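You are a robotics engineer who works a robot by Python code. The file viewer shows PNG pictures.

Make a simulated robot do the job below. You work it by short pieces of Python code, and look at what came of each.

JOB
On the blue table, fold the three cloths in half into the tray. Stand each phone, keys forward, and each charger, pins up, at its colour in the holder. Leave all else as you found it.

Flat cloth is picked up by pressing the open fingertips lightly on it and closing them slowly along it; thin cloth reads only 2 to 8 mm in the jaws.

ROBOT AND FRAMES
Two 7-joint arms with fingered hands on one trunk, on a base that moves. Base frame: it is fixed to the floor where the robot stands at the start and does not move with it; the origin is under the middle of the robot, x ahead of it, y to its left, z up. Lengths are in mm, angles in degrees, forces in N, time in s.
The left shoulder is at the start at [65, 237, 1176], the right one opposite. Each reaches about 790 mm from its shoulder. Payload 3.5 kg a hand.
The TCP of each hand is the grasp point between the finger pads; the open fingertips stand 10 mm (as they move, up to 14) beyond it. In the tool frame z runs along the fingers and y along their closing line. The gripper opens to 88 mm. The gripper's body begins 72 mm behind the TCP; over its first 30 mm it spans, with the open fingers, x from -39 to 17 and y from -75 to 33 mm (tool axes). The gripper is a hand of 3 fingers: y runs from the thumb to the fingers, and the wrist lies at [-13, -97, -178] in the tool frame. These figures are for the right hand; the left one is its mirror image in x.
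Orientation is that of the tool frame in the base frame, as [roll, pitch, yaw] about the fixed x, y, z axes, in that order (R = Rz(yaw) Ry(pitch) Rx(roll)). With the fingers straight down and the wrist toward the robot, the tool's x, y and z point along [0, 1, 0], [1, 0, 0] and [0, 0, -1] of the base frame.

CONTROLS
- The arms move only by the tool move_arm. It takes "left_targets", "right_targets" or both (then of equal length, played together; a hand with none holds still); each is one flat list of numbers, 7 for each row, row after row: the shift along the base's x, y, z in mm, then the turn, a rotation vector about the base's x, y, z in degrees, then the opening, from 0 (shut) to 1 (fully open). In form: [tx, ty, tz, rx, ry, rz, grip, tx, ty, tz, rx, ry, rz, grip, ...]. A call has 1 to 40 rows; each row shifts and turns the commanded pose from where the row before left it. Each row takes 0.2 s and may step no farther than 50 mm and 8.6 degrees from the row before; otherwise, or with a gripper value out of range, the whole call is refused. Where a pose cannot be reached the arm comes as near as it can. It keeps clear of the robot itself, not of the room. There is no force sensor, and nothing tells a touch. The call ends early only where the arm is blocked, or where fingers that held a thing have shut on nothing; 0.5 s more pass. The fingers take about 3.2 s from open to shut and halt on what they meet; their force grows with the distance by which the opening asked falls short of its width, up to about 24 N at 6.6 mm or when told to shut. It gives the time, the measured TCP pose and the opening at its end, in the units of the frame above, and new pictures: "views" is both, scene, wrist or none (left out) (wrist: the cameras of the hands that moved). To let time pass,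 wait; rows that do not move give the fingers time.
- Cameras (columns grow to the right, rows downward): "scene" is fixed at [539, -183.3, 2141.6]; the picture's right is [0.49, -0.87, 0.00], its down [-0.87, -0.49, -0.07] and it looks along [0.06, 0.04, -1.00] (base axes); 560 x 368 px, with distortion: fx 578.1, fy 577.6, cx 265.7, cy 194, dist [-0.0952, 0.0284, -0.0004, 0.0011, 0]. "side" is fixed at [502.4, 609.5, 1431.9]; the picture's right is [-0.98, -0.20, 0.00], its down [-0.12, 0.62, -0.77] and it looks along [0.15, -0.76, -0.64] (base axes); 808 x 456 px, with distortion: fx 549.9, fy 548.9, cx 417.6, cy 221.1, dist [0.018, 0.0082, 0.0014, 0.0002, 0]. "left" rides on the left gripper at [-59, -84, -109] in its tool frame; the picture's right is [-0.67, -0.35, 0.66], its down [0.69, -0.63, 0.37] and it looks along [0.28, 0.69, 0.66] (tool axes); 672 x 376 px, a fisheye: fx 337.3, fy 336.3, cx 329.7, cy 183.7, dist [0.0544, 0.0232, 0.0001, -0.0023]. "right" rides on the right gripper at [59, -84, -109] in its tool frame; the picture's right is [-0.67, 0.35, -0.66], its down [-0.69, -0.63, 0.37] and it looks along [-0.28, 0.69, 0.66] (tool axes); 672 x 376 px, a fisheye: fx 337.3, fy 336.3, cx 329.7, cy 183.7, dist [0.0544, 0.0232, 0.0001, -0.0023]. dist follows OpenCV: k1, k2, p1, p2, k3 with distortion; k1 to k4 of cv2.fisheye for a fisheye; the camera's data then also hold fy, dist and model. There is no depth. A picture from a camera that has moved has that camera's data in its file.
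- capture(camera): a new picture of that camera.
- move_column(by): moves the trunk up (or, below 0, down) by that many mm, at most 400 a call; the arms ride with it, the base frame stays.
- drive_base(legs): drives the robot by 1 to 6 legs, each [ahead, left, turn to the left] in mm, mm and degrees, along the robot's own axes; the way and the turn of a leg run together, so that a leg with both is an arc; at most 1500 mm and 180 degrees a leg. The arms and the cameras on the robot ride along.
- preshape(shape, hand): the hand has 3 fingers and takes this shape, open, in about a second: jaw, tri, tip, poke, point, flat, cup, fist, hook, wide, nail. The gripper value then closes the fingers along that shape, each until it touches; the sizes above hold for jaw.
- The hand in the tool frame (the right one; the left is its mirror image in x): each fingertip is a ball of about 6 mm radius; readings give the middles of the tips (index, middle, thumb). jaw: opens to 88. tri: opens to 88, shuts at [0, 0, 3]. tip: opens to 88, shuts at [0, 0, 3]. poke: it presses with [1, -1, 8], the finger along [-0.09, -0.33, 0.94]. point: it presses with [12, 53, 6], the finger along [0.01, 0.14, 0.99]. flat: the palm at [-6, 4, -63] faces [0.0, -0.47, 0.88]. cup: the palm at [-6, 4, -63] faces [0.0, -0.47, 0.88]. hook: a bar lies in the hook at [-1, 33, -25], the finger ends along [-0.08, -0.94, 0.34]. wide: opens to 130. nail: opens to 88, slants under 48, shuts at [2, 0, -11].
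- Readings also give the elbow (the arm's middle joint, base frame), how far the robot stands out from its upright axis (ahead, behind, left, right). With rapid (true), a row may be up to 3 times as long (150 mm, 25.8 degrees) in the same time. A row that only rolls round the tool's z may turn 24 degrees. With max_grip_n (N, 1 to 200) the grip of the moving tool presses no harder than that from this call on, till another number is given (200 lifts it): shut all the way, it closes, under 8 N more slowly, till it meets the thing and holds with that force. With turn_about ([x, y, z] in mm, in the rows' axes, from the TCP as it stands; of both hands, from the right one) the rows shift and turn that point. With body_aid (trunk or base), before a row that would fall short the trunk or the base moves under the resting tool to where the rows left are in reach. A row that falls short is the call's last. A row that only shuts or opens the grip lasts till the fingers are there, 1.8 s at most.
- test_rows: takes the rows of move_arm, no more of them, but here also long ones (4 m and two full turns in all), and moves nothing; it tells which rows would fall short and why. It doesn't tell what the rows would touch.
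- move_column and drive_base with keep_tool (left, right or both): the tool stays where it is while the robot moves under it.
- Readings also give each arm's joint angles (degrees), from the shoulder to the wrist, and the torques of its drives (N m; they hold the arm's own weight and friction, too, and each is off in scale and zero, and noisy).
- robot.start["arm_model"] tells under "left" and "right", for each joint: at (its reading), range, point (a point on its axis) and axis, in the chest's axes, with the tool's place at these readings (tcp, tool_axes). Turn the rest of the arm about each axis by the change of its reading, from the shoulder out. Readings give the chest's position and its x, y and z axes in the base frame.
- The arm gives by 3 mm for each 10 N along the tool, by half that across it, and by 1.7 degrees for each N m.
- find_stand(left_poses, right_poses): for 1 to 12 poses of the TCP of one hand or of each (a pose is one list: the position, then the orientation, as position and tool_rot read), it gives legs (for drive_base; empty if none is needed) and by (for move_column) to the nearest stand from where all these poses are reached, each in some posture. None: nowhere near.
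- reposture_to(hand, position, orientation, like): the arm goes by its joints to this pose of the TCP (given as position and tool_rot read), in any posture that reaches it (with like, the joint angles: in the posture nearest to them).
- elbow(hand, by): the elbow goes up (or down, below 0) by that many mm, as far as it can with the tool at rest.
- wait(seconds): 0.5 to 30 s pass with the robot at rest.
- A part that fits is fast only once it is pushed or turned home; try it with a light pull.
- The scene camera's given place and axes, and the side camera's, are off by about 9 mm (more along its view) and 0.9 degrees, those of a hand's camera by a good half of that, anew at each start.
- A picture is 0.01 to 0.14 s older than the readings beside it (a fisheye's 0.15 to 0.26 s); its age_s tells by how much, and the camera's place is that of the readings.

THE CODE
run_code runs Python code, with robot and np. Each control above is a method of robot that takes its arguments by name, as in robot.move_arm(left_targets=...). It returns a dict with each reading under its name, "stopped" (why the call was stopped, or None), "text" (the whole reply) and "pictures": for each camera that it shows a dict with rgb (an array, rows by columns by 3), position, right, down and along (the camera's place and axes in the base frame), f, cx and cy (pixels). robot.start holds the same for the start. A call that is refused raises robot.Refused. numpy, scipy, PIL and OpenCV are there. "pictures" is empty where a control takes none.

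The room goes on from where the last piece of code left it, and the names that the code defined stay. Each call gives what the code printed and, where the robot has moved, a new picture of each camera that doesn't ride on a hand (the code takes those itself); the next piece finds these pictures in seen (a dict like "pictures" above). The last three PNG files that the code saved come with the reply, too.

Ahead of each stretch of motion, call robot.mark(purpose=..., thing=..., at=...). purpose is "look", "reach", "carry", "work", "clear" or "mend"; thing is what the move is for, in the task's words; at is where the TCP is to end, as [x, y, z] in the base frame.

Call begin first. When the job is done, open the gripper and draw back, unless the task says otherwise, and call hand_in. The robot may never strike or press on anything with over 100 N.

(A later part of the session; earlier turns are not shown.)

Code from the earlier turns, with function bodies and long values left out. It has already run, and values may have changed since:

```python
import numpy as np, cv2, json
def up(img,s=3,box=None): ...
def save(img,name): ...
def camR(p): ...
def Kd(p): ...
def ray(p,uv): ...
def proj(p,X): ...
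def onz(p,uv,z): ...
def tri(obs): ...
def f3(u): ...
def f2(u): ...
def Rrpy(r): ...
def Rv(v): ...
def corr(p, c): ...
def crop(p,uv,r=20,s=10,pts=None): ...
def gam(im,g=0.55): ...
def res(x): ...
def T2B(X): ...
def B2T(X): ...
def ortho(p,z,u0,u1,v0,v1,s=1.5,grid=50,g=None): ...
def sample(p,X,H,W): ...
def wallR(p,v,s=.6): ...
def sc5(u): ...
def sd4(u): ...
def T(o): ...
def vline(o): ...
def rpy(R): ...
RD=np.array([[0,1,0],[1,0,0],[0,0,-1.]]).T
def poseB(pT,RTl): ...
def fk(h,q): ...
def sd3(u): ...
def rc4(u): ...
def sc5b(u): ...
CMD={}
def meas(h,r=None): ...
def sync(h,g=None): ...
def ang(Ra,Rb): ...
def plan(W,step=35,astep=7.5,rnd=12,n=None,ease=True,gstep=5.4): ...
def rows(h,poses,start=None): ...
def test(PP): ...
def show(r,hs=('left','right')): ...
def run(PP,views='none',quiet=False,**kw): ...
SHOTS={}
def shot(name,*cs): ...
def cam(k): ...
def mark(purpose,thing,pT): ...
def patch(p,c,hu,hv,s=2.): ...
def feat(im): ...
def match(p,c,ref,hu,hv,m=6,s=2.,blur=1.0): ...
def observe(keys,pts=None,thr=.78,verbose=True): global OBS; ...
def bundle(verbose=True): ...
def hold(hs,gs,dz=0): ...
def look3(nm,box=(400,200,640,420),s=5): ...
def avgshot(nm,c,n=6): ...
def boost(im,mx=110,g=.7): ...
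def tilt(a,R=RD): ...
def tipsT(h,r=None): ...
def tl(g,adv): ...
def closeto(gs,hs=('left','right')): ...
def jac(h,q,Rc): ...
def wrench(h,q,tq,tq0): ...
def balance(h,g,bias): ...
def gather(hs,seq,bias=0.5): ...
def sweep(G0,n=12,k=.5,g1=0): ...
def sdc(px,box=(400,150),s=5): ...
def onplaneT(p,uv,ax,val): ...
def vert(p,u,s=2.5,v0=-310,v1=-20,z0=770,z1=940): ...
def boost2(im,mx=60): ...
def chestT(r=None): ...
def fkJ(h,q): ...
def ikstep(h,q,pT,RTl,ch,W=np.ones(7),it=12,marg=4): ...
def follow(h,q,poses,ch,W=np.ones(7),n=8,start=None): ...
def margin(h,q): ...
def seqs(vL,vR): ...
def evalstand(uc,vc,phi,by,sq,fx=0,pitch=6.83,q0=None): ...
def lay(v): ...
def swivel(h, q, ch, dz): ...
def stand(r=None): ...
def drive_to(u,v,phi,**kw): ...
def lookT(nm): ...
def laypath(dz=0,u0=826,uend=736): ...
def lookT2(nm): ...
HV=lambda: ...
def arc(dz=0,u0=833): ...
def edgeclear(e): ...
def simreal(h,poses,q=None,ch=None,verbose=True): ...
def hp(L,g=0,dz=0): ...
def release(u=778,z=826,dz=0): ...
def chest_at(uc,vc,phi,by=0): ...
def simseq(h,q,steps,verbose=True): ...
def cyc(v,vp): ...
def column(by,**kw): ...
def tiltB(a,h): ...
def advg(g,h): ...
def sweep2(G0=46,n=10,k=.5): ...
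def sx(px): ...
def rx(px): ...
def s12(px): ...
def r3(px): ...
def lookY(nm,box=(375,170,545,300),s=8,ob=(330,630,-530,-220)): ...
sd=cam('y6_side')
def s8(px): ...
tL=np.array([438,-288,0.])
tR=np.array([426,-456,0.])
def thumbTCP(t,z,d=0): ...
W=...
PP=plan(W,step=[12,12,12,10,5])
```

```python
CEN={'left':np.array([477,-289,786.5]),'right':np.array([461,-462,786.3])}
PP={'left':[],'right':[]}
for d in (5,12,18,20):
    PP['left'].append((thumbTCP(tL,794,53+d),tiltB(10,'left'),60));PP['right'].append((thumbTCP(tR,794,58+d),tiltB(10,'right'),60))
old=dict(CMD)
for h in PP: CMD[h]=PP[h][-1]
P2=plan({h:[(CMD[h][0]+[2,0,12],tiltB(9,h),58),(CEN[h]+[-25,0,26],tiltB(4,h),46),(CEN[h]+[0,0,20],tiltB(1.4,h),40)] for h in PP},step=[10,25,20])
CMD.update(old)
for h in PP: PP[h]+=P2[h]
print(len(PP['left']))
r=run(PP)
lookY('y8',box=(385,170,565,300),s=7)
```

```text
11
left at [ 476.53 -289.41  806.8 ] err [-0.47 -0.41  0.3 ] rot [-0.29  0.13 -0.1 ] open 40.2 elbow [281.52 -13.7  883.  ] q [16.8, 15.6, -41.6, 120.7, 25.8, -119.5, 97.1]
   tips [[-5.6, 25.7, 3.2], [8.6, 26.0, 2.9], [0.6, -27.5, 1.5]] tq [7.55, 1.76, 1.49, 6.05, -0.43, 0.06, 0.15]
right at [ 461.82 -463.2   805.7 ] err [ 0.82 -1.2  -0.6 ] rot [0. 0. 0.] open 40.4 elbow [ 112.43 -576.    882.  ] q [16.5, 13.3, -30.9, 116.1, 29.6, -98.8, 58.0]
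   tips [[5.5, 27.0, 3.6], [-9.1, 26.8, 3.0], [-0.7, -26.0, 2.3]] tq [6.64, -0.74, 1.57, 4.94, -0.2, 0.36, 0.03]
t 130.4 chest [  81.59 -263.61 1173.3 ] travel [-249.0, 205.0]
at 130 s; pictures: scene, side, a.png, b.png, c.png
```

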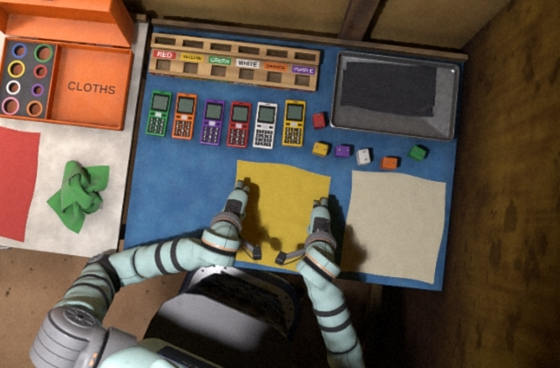

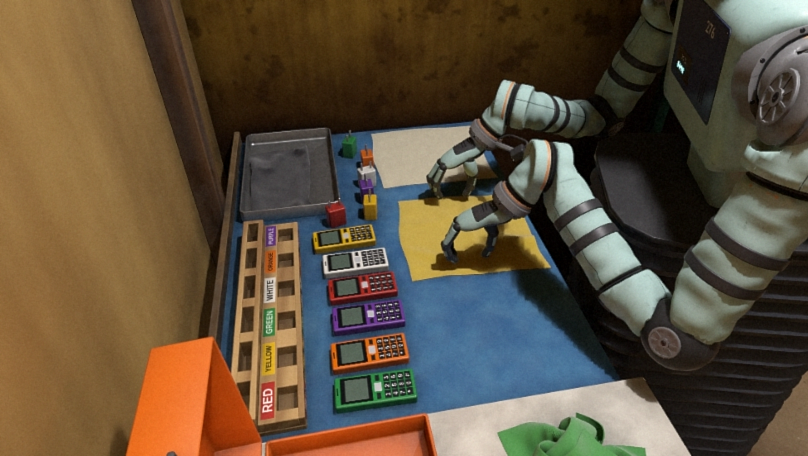

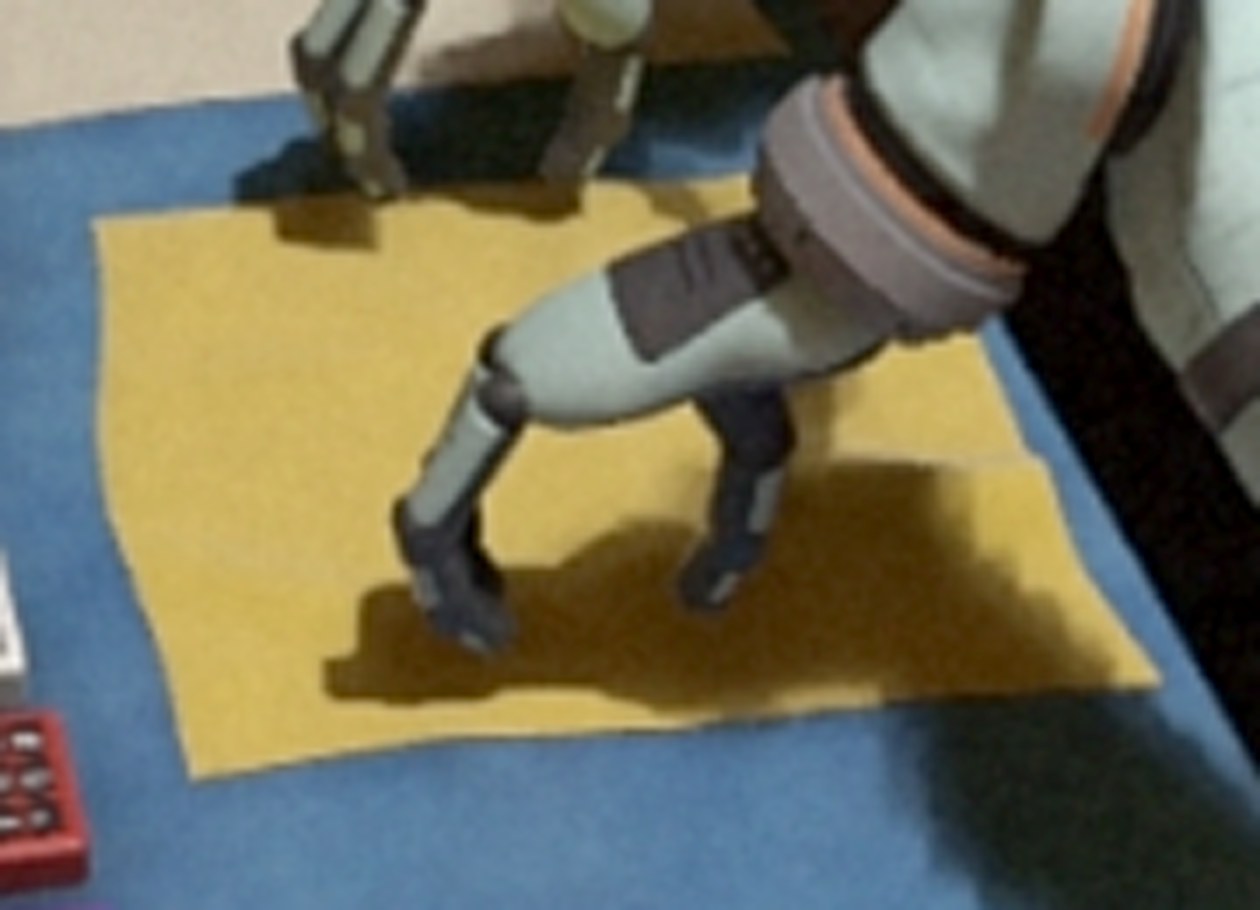

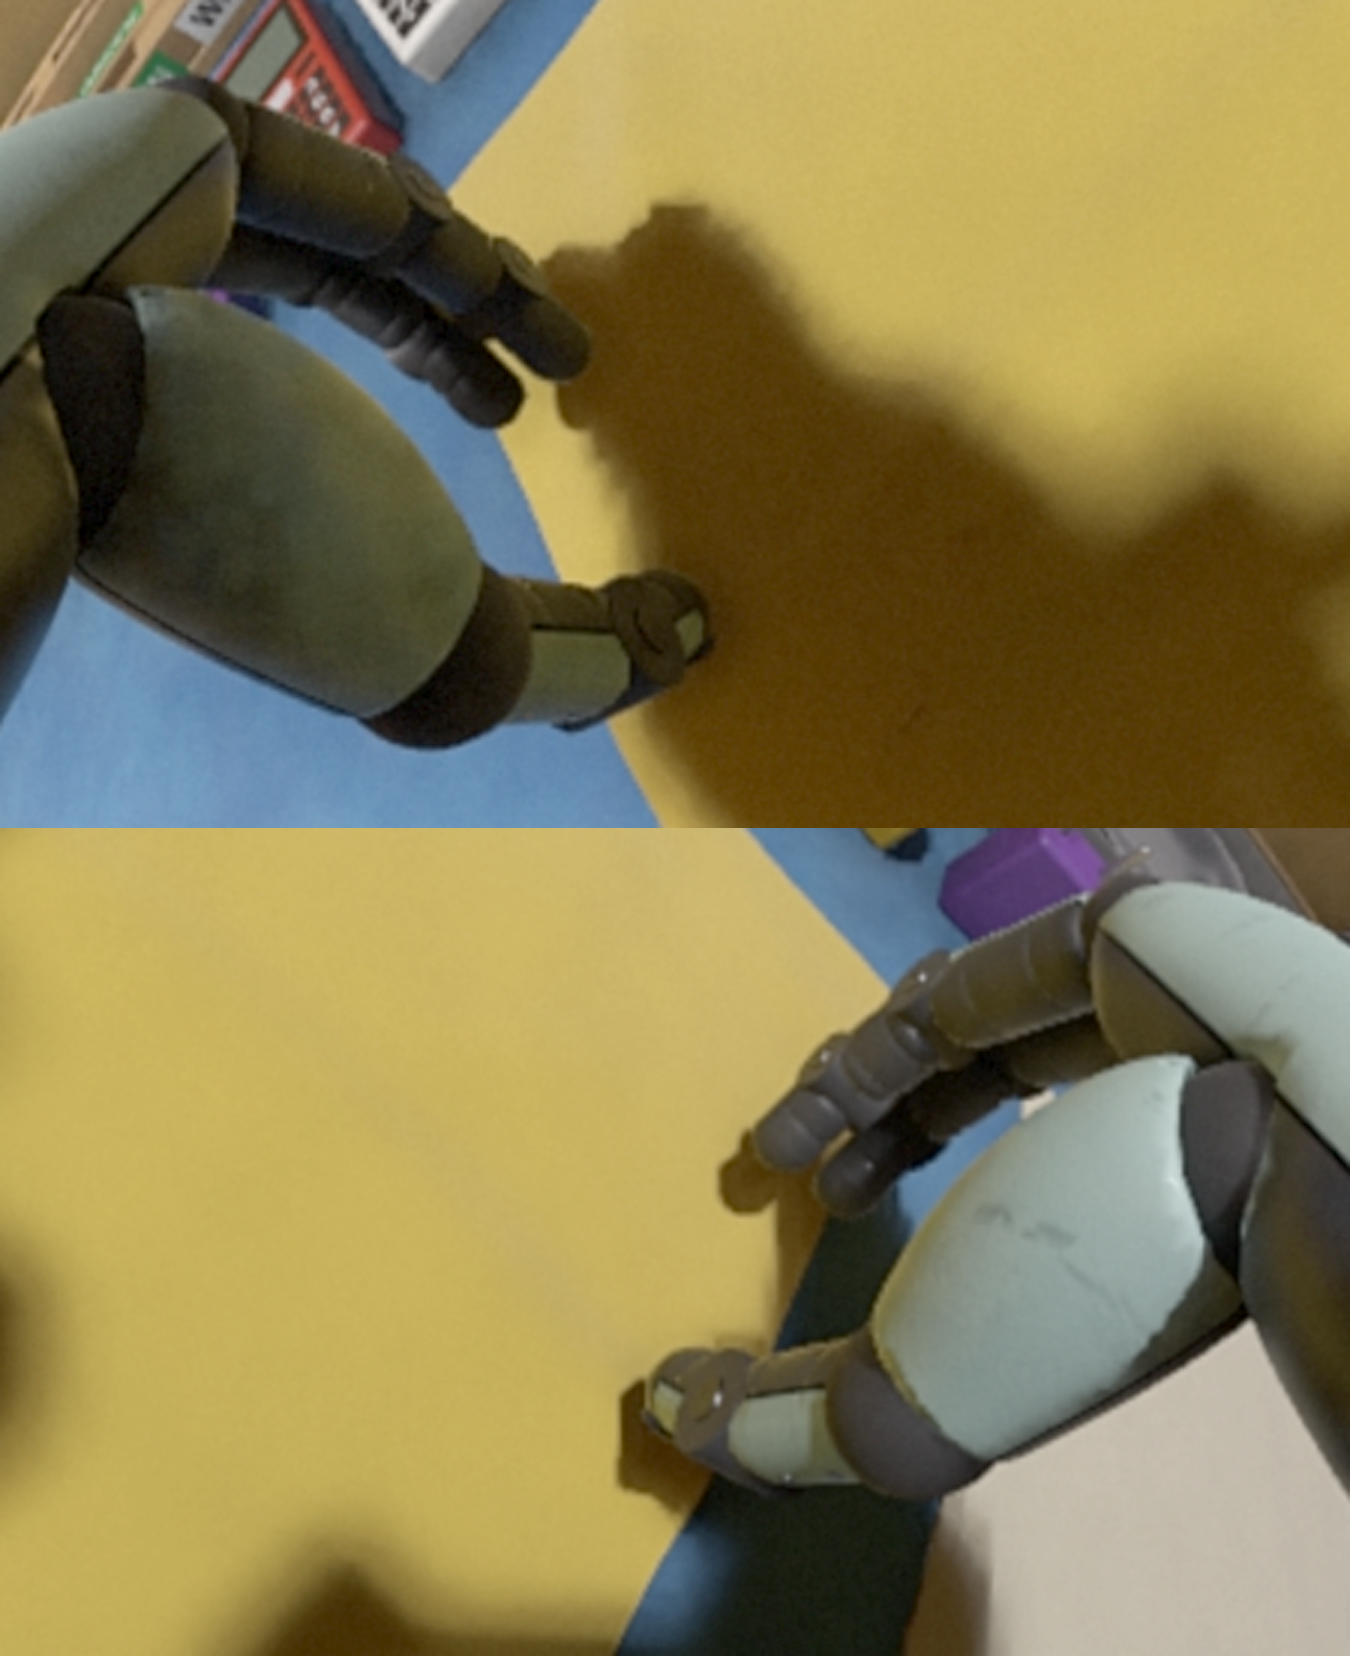

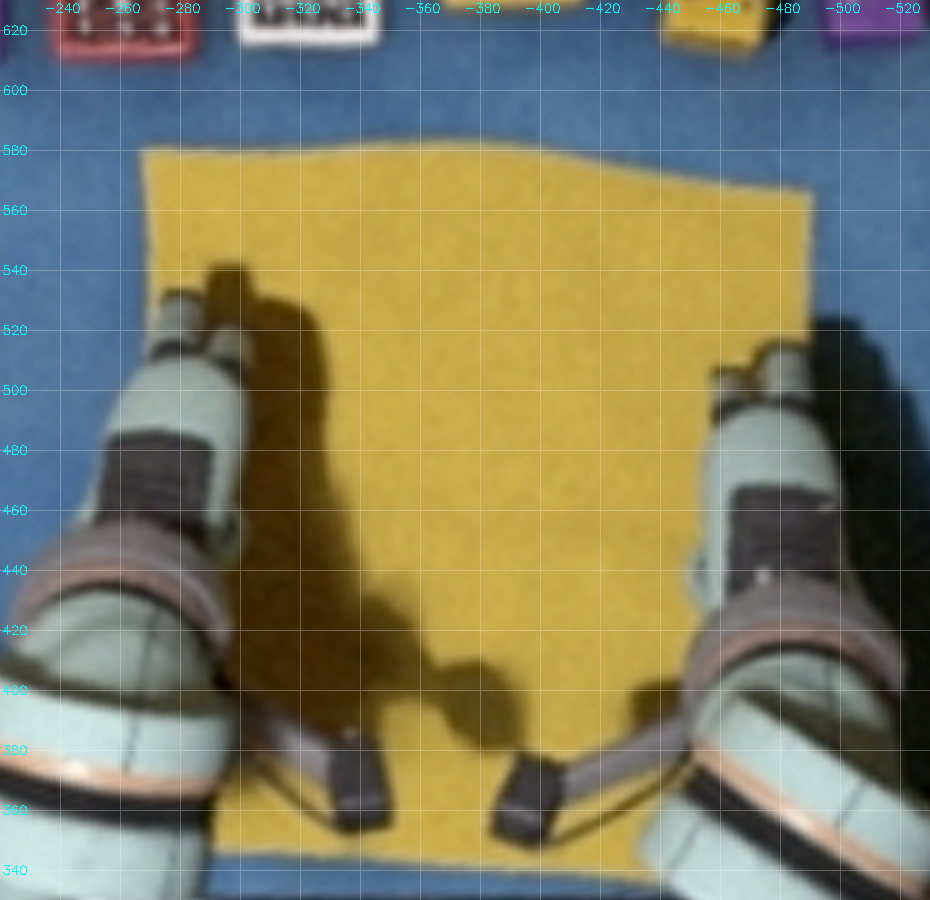

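```python
CEN={'left':np.array([469.5,-286.5,786.3]),'right':np.array([457.5,-462,786.6])}
mark('work','yellow cloth',(463,-374,787))
PP={}
for h in CEN:
    p0=CMD[h][0];L=[]
    for f,dz in ((.5,13),(.9,6),(1,2),(1,0)):
        q=p0*(1-f)+CEN[h]*f;q[2]=CEN[h][2]+dz;L.append((q,tiltB(tl(40,1.3),h),40))
    for i,g in enumerate([36,32,28,24,20,16]):
        L.append((CEN[h]+[0,0,.03*(i%2)],tiltB(tl(g,1.3),h),g))
    PP[h]=L
r=run(PP)
lookY('y9',box=(385,170,565,300),s=7)
```

```text
left at [ 469.53 -286.7   789.6 ] err [ 0.03 -0.2   3.27] rot [-0.02 -0.24 -0.1 ] open 14.0 elbow [282.46  -1.09 885.  ] q [16.3, 18.2, -45.3, 119.3, 22.1, -115.2, 99.3]
   tips [[-5.2, 9.6, 1.8], [10.7, 12.9, 2.1], [-1.2, -6.3, 0.4]] tq [2.51, 1.26, -0.59, 2.58, 0.95, 0.11, 0.09]
right at [ 456.92 -462.99  787.9 ] err [-0.58 -0.99  1.27] rot [ 0.29 -0.16 -0.  ] open 16.6 elbow [ 101.49 -586.6   883.  ] q [15.2, 16.0, -33.5, 114.6, 26.2, -92.1, 58.4]
   tips [[4.7, 6.2, 0.3], [-8.7, 13.9, 1.4], [0.6, -3.5, -1.0]] tq [4.97, 0.98, 1.21, 2.47, -0.03, -0.17, 0.04]
t 132.9 chest [  79.19 -263.14 1173.4 ] travel [-249.0, 205.0]
at 133 s; pictures: scene, side, a.png, b.png, c.png
```

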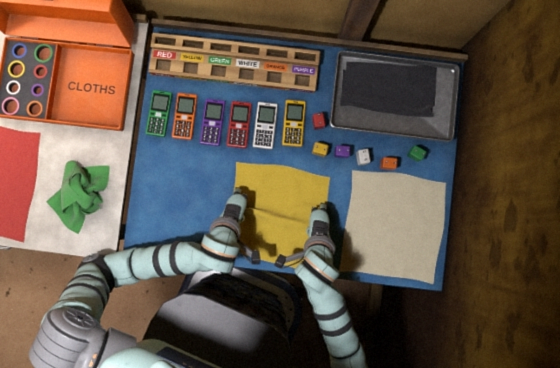

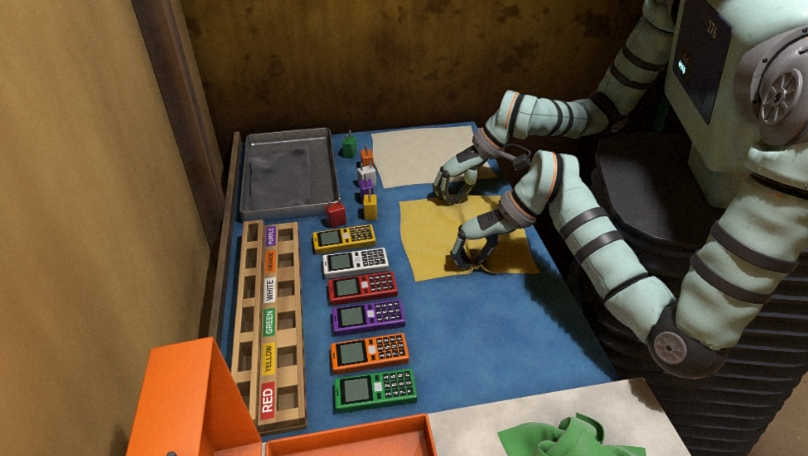

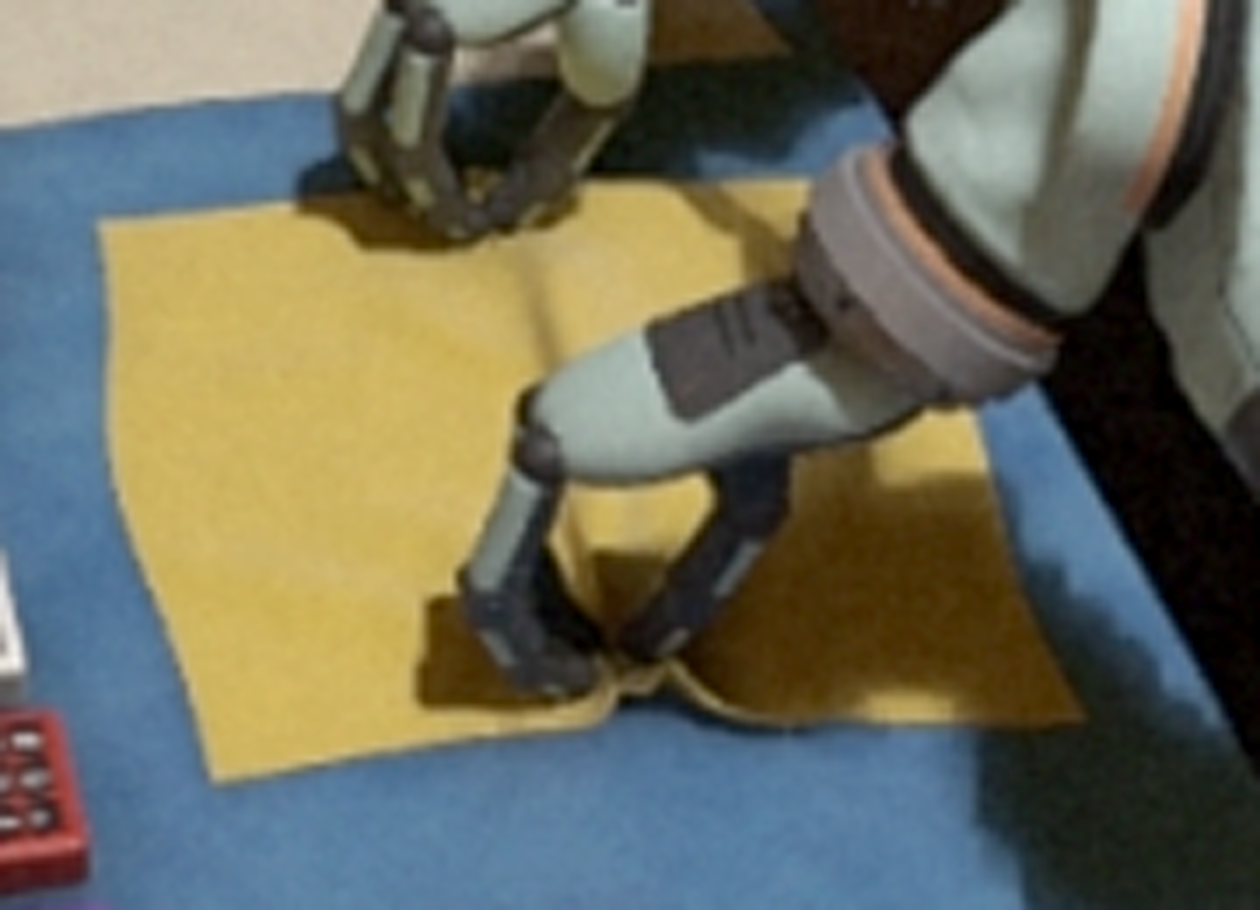

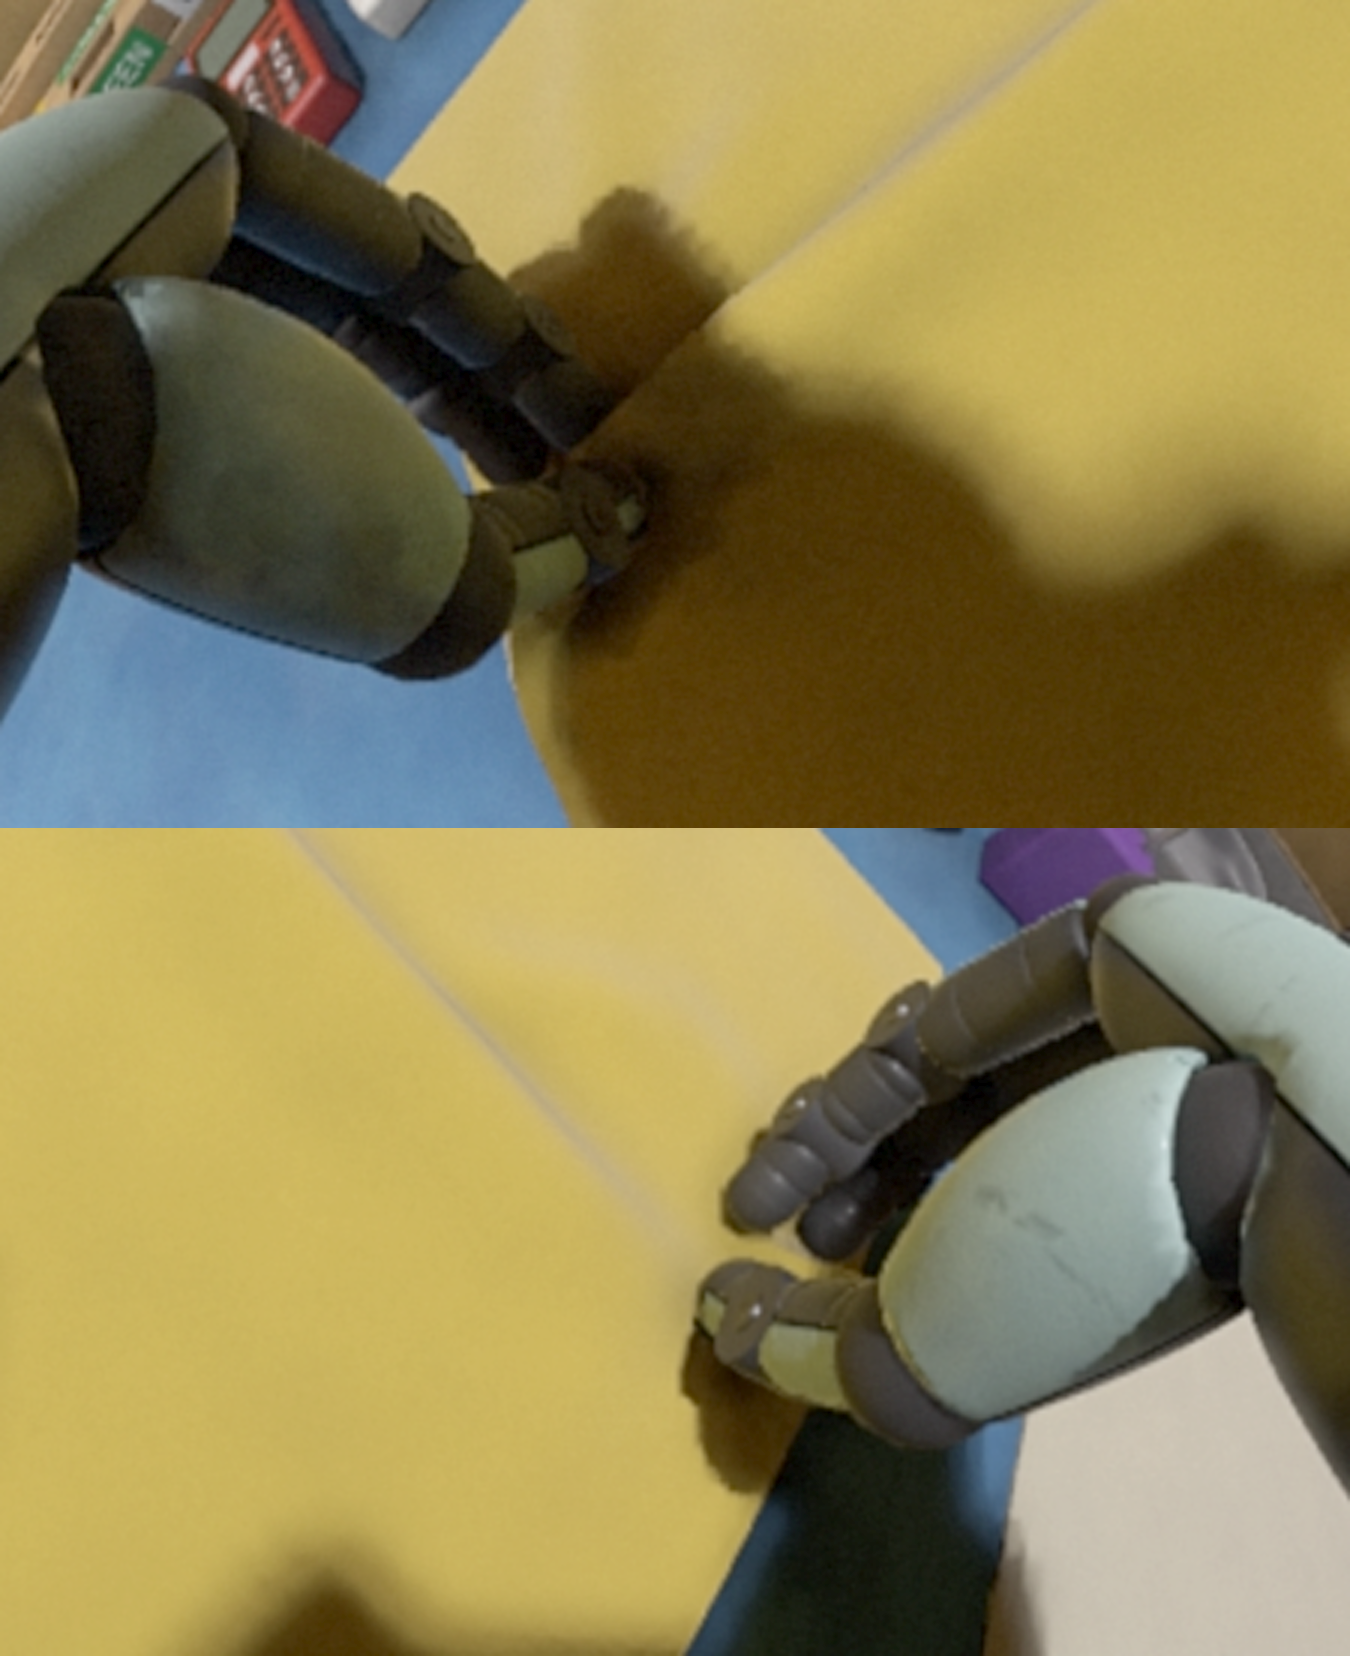

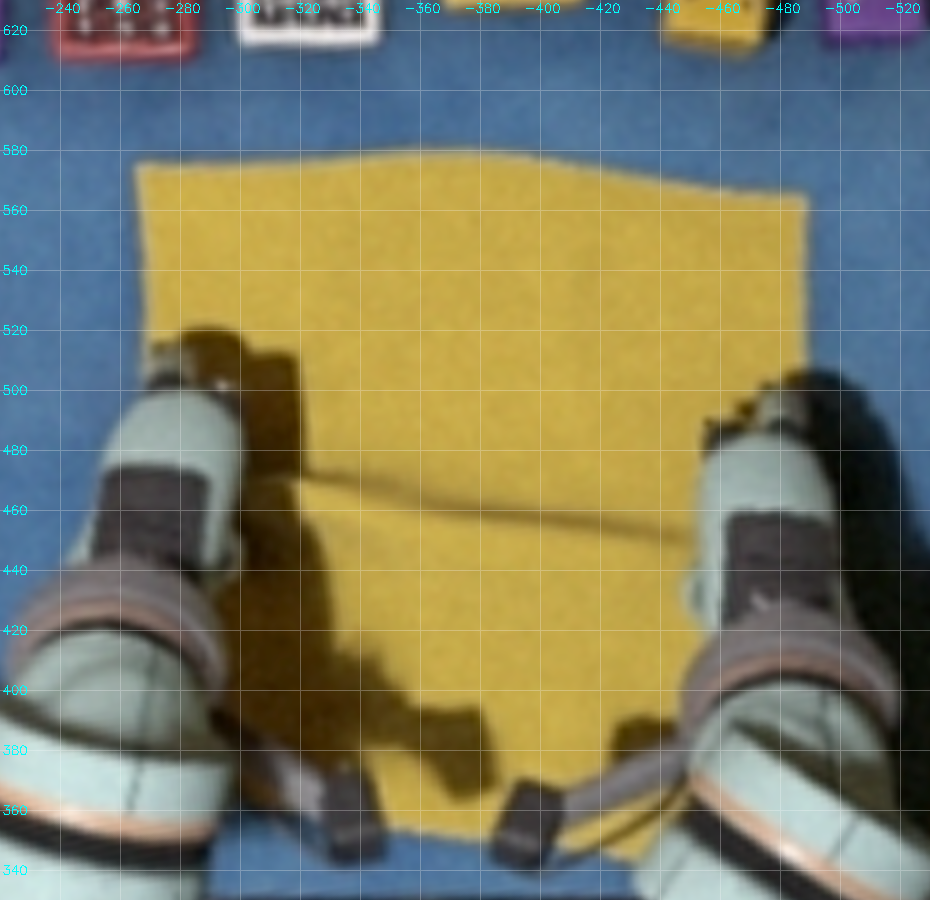

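```python
cl=CEN['left'];cr=np.array([451,-461,787.3])
Lf=[(cl+[0,0,z],tiltB(a,'left'),g) for z,a,g in [(0.3,3,11),(0.6,3.3,6),(1,3.5,0),(1.5,3.5,0),(3,3.5,0),(6,4,0),(10,4,0),(14,4,0),(17,4,0)]]
pr=CMD['right'][0].copy()
Rt=[]
gs=np.linspace(16,76,12)[1:]
for i,g in enumerate(gs):
    f=(i+1)/len(gs);q=pr*(1-f)+cr*f;q[2]=np.interp(i,[0,1,3,8,10],[791,797,803,803,797]);Rt.append((q,tiltB(np.interp(f,[0,1],[2.5,1.0]),'right'),g))
Rt+=[(cr+[0,0,4],tiltB(1,'right'),76),(cr,tiltB(1,'right'),76)]
for i,g in enumerate([72,68,64,60,56,52,48,44,40]):
    Rt.append((cr+[-(76-g)*.08,0,.03*(i%2)],tiltB(tl(g,1.4),'right'),g))
Lf+=[Lf[-1]]*(len(Rt)-len(Lf))
r=run({'left':Lf,'right':Rt})
lookY('y10',box=(385,170,565,300),s=7)
```

```text
left at [ 468.95 -286.79  803.1 ] err [-0.55 -0.29 -0.2 ] rot [-0.3   0.03  0.  ] open 0.4 elbow [277.76  -4.54 883.  ] q [15.8, 17.3, -44.6, 121.5, 21.6, -117.3, 98.8]
   tips [[-6.0, 8.3, 3.7], [8.6, 1.2, 0.3], [0.0, 1.4, 0.0]] tq [7.93, 1.11, 1.21, 5.65, -0.38, 0.04, 0.1]
right at [ 448.21 -460.76  790.4 ] err [0.09 0.24 3.1 ] rot [-0.09  0.15 -0.  ] open 29.6 elbow [  97.5 -580.6  881. ] q [14.2, 15.0, -33.1, 116.2, 27.1, -95.4, 58.4]
   tips [[4.8, 23.0, 3.1], [-8.8, 21.2, 3.0], [0.0, -17.6, 2.2]] tq [3.87, 0.52, 1.33, 1.31, 0.01, -0.42, 0.03]
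t 139.6 chest [  79.75 -262.83 1173.4 ] travel [-249.0, 205.0]
at 140 s; pictures: scene, side, a.png, b.png, c.png
```

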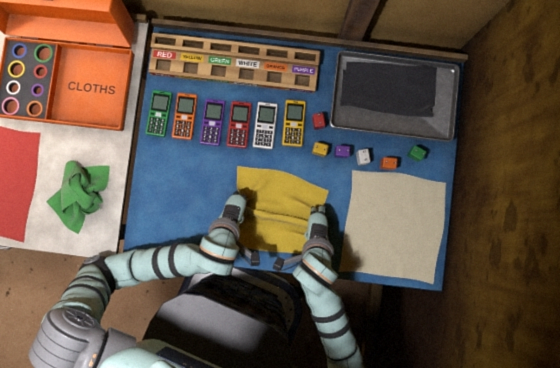

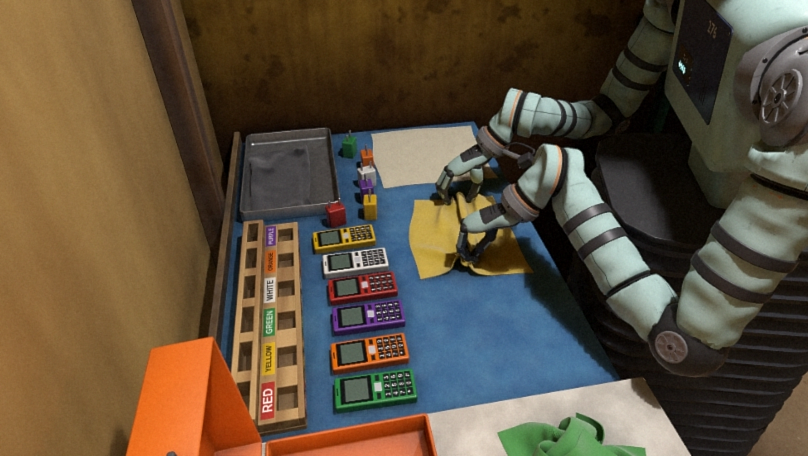

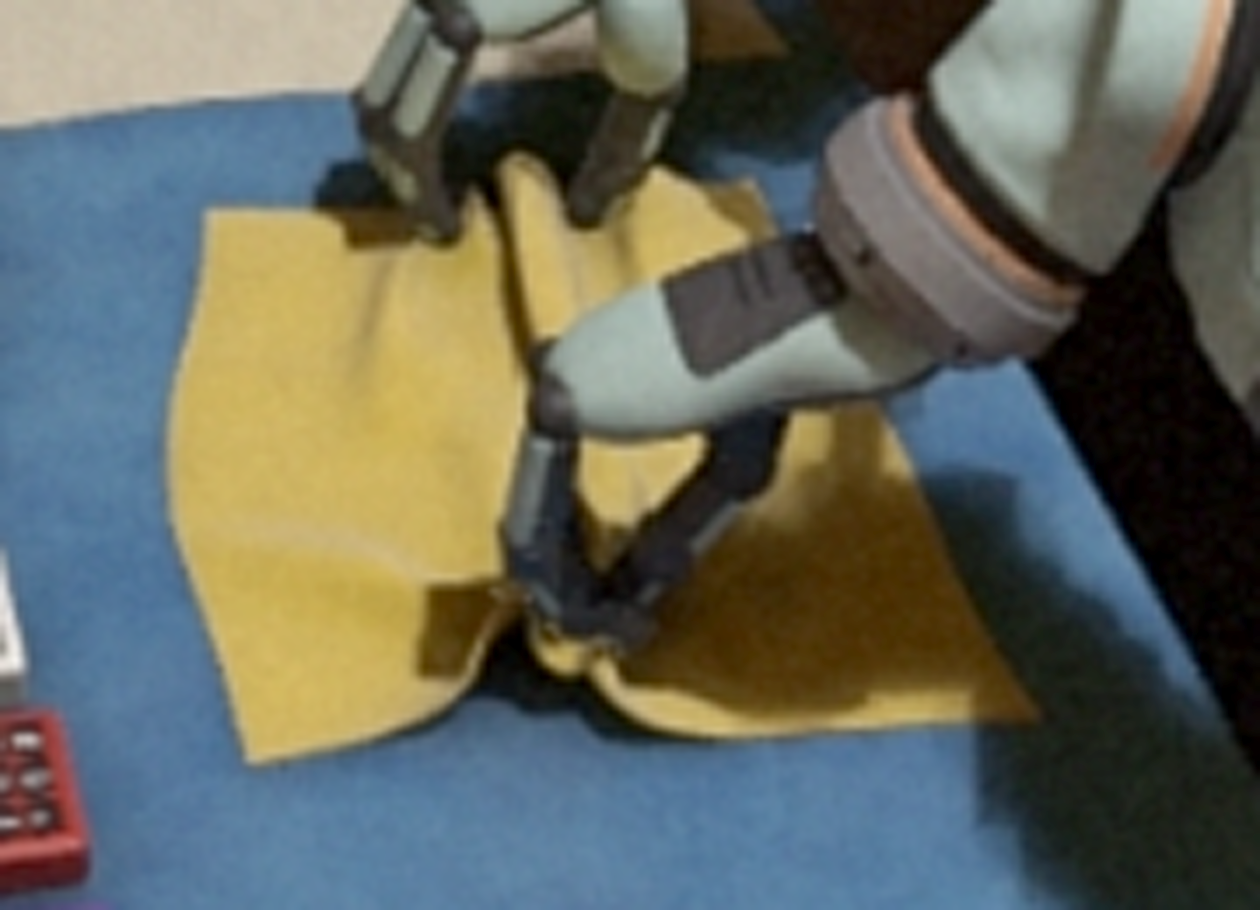

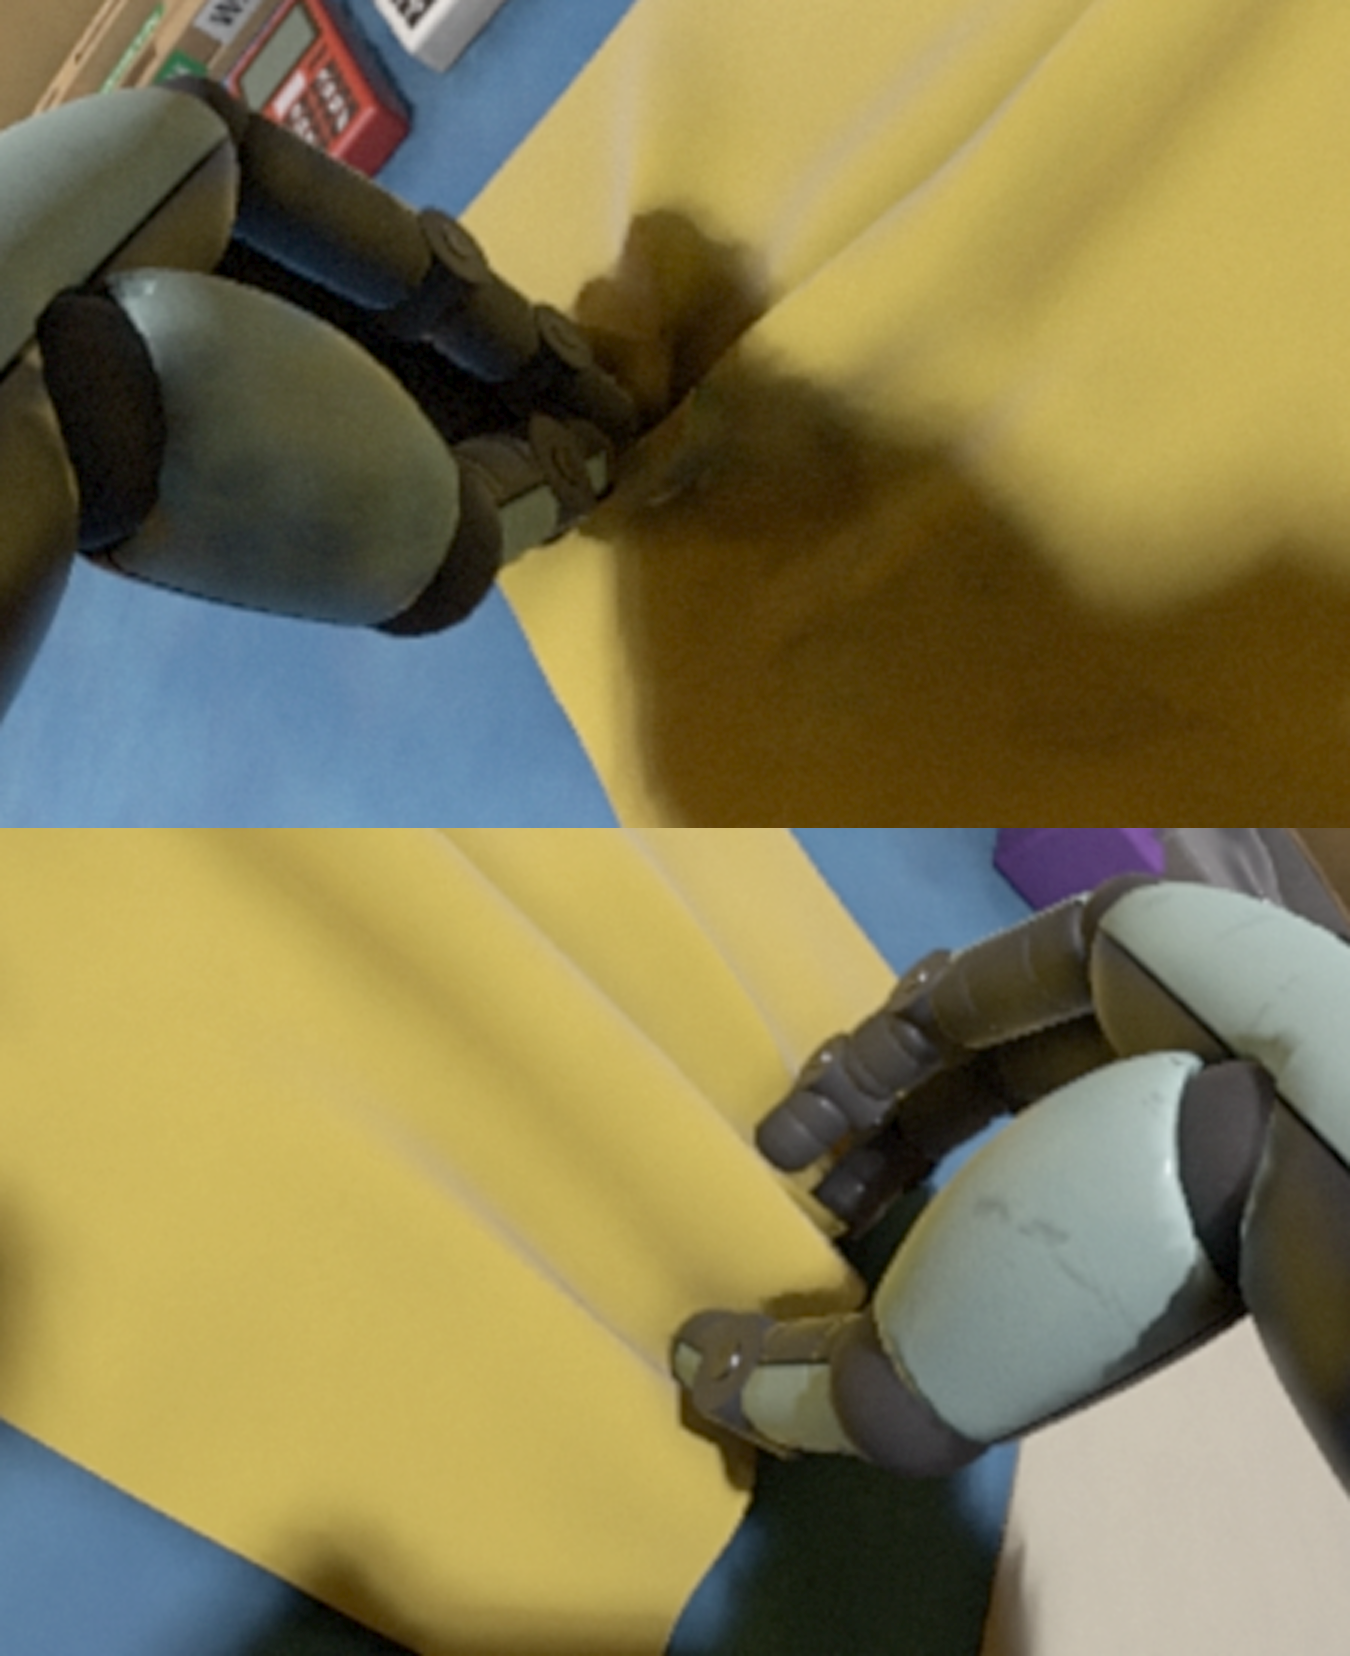

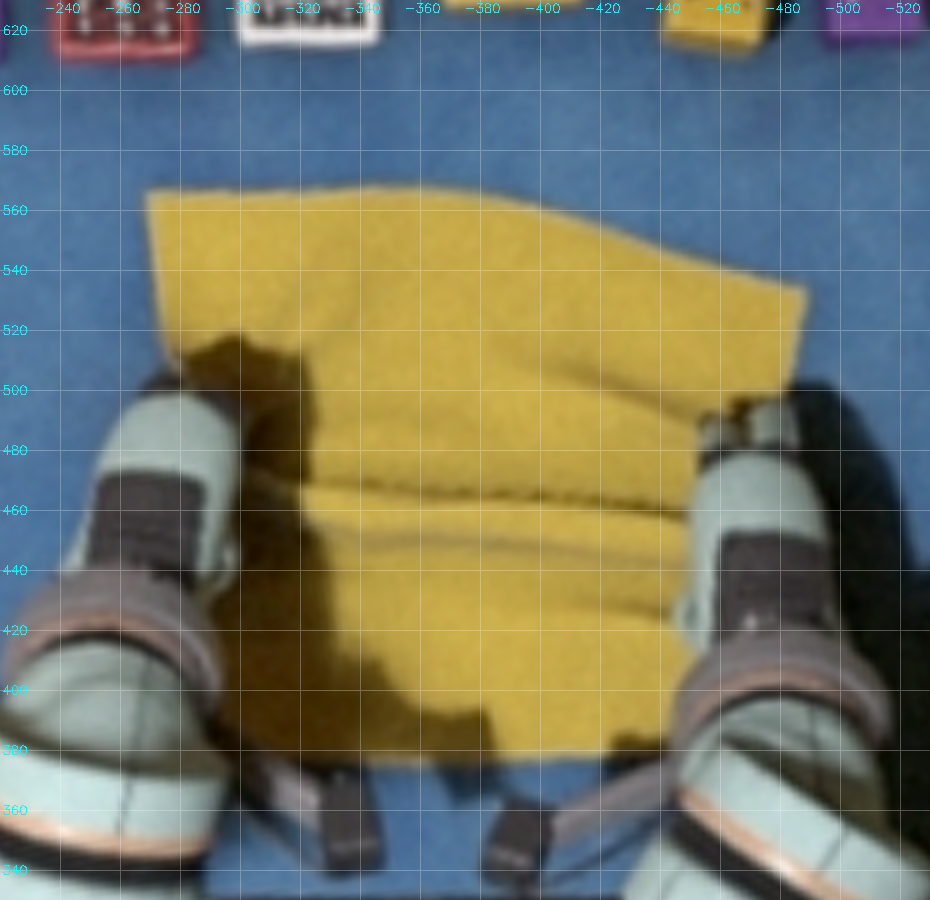

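```python
rt=cam('y10_right');sd=cam('y10_side');lf=cam('y10_left')
def s7(px): return sdc(px,(385,170),7)
print('crest',T([(rt,r3((866,1292))),(sd,s7((515,153)))]))
print('2nd',T([(rt,r3((846,1235))),(sd,s7((472,188)))]))
print('behind thumb',T([(rt,r3((750,1500))),(sd,s7((655,167)))]))
for nm,px in dict(FL=(247,762),NL=(1040,718),FR=(207,210),NR=(752,180)).items(): print(nm,onplaneT(sd,s7(px),2,781.6))
for px in [(247,762),(400,730),(470,680),(495,625),(515,595),(535,640),(560,672),(590,655),(620,700),(700,738),(1040,718)]: print(onplaneT(sd,s7(px),1,-268),onplaneT(sd,s7(px),1,-276))
for h in CMD: print(tipsT(h))
avgshot('y10','side',6);avgshot('y10','left',4);avgshot('y10','right',4)
save(gam(up(SHOTS['y10_side']['rgb'],14,(430,180,500,290)),.8),'a.png')
save(boost(up(SHOTS['y10_left']['rgb'],8,(270,190,420,320)),90),'b.png')
save(gam(up(SHOTS['y10_right']['rgb'],8,(250,160,400,350)),.9),'c.png')
```

```text
crest (array([ 448.86, -474.11,  799.44]), [array([ 1.6, -0.1]), array([0.1, 0.3])])
2nd (array([ 461.6 , -472.55,  791.25]), [array([-0.4,  0. ]), array([-0. , -0.1])])
behind thumb (array([ 411.08, -466.03,  796.56]), [array([-1.6,  0.2]), array([-0.2, -0.3])])
FL [ 566.19 -271.61  781.6 ]
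NL [ 376.33 -249.86  781.6 ]
FR [ 533.83 -489.04  781.6 ]
NR [ 378.87 -473.46  781.6 ]
[ 566.94 -268.    785.27] [ 565.28 -276.    777.15]
[ 530.02 -268.    788.86] [ 527.9  -276.    780.78]
[ 513.53 -268.    802.15] [ 511.2  -276.    794.24]
[ 508.25 -268.    818.83] [ 505.86 -276.    811.13]
[ 503.89 -268.    827.5 ] [ 501.44 -276.    819.92]
[ 498.3  -268.    812.28] [ 495.78 -276.    804.5 ]
[ 491.59 -268.    800.76] [ 488.99 -276.    792.83]
[ 484.53 -268.    804.99] [ 481.83 -276.    797.12]
[ 476.1  -268.    788.75] [ 473.3  -276.    780.67]
[ 454.91 -268.    772.1 ] [ 451.84 -276.    763.82]
[ 366.85 -268.    762.53] [ 362.67 -276.    754.12]
[[ 476.93 -293.52  800.02]
 [ 470.92 -278.33  802.84]
 [ 470.34 -286.91  803.2 ]]
[[ 471.61 -457.99  787.85]
 [ 468.63 -471.38  787.93]
 [ 430.74 -459.23  787.77]]
at 140 s; pictures: a.png, b.png, c.png
```

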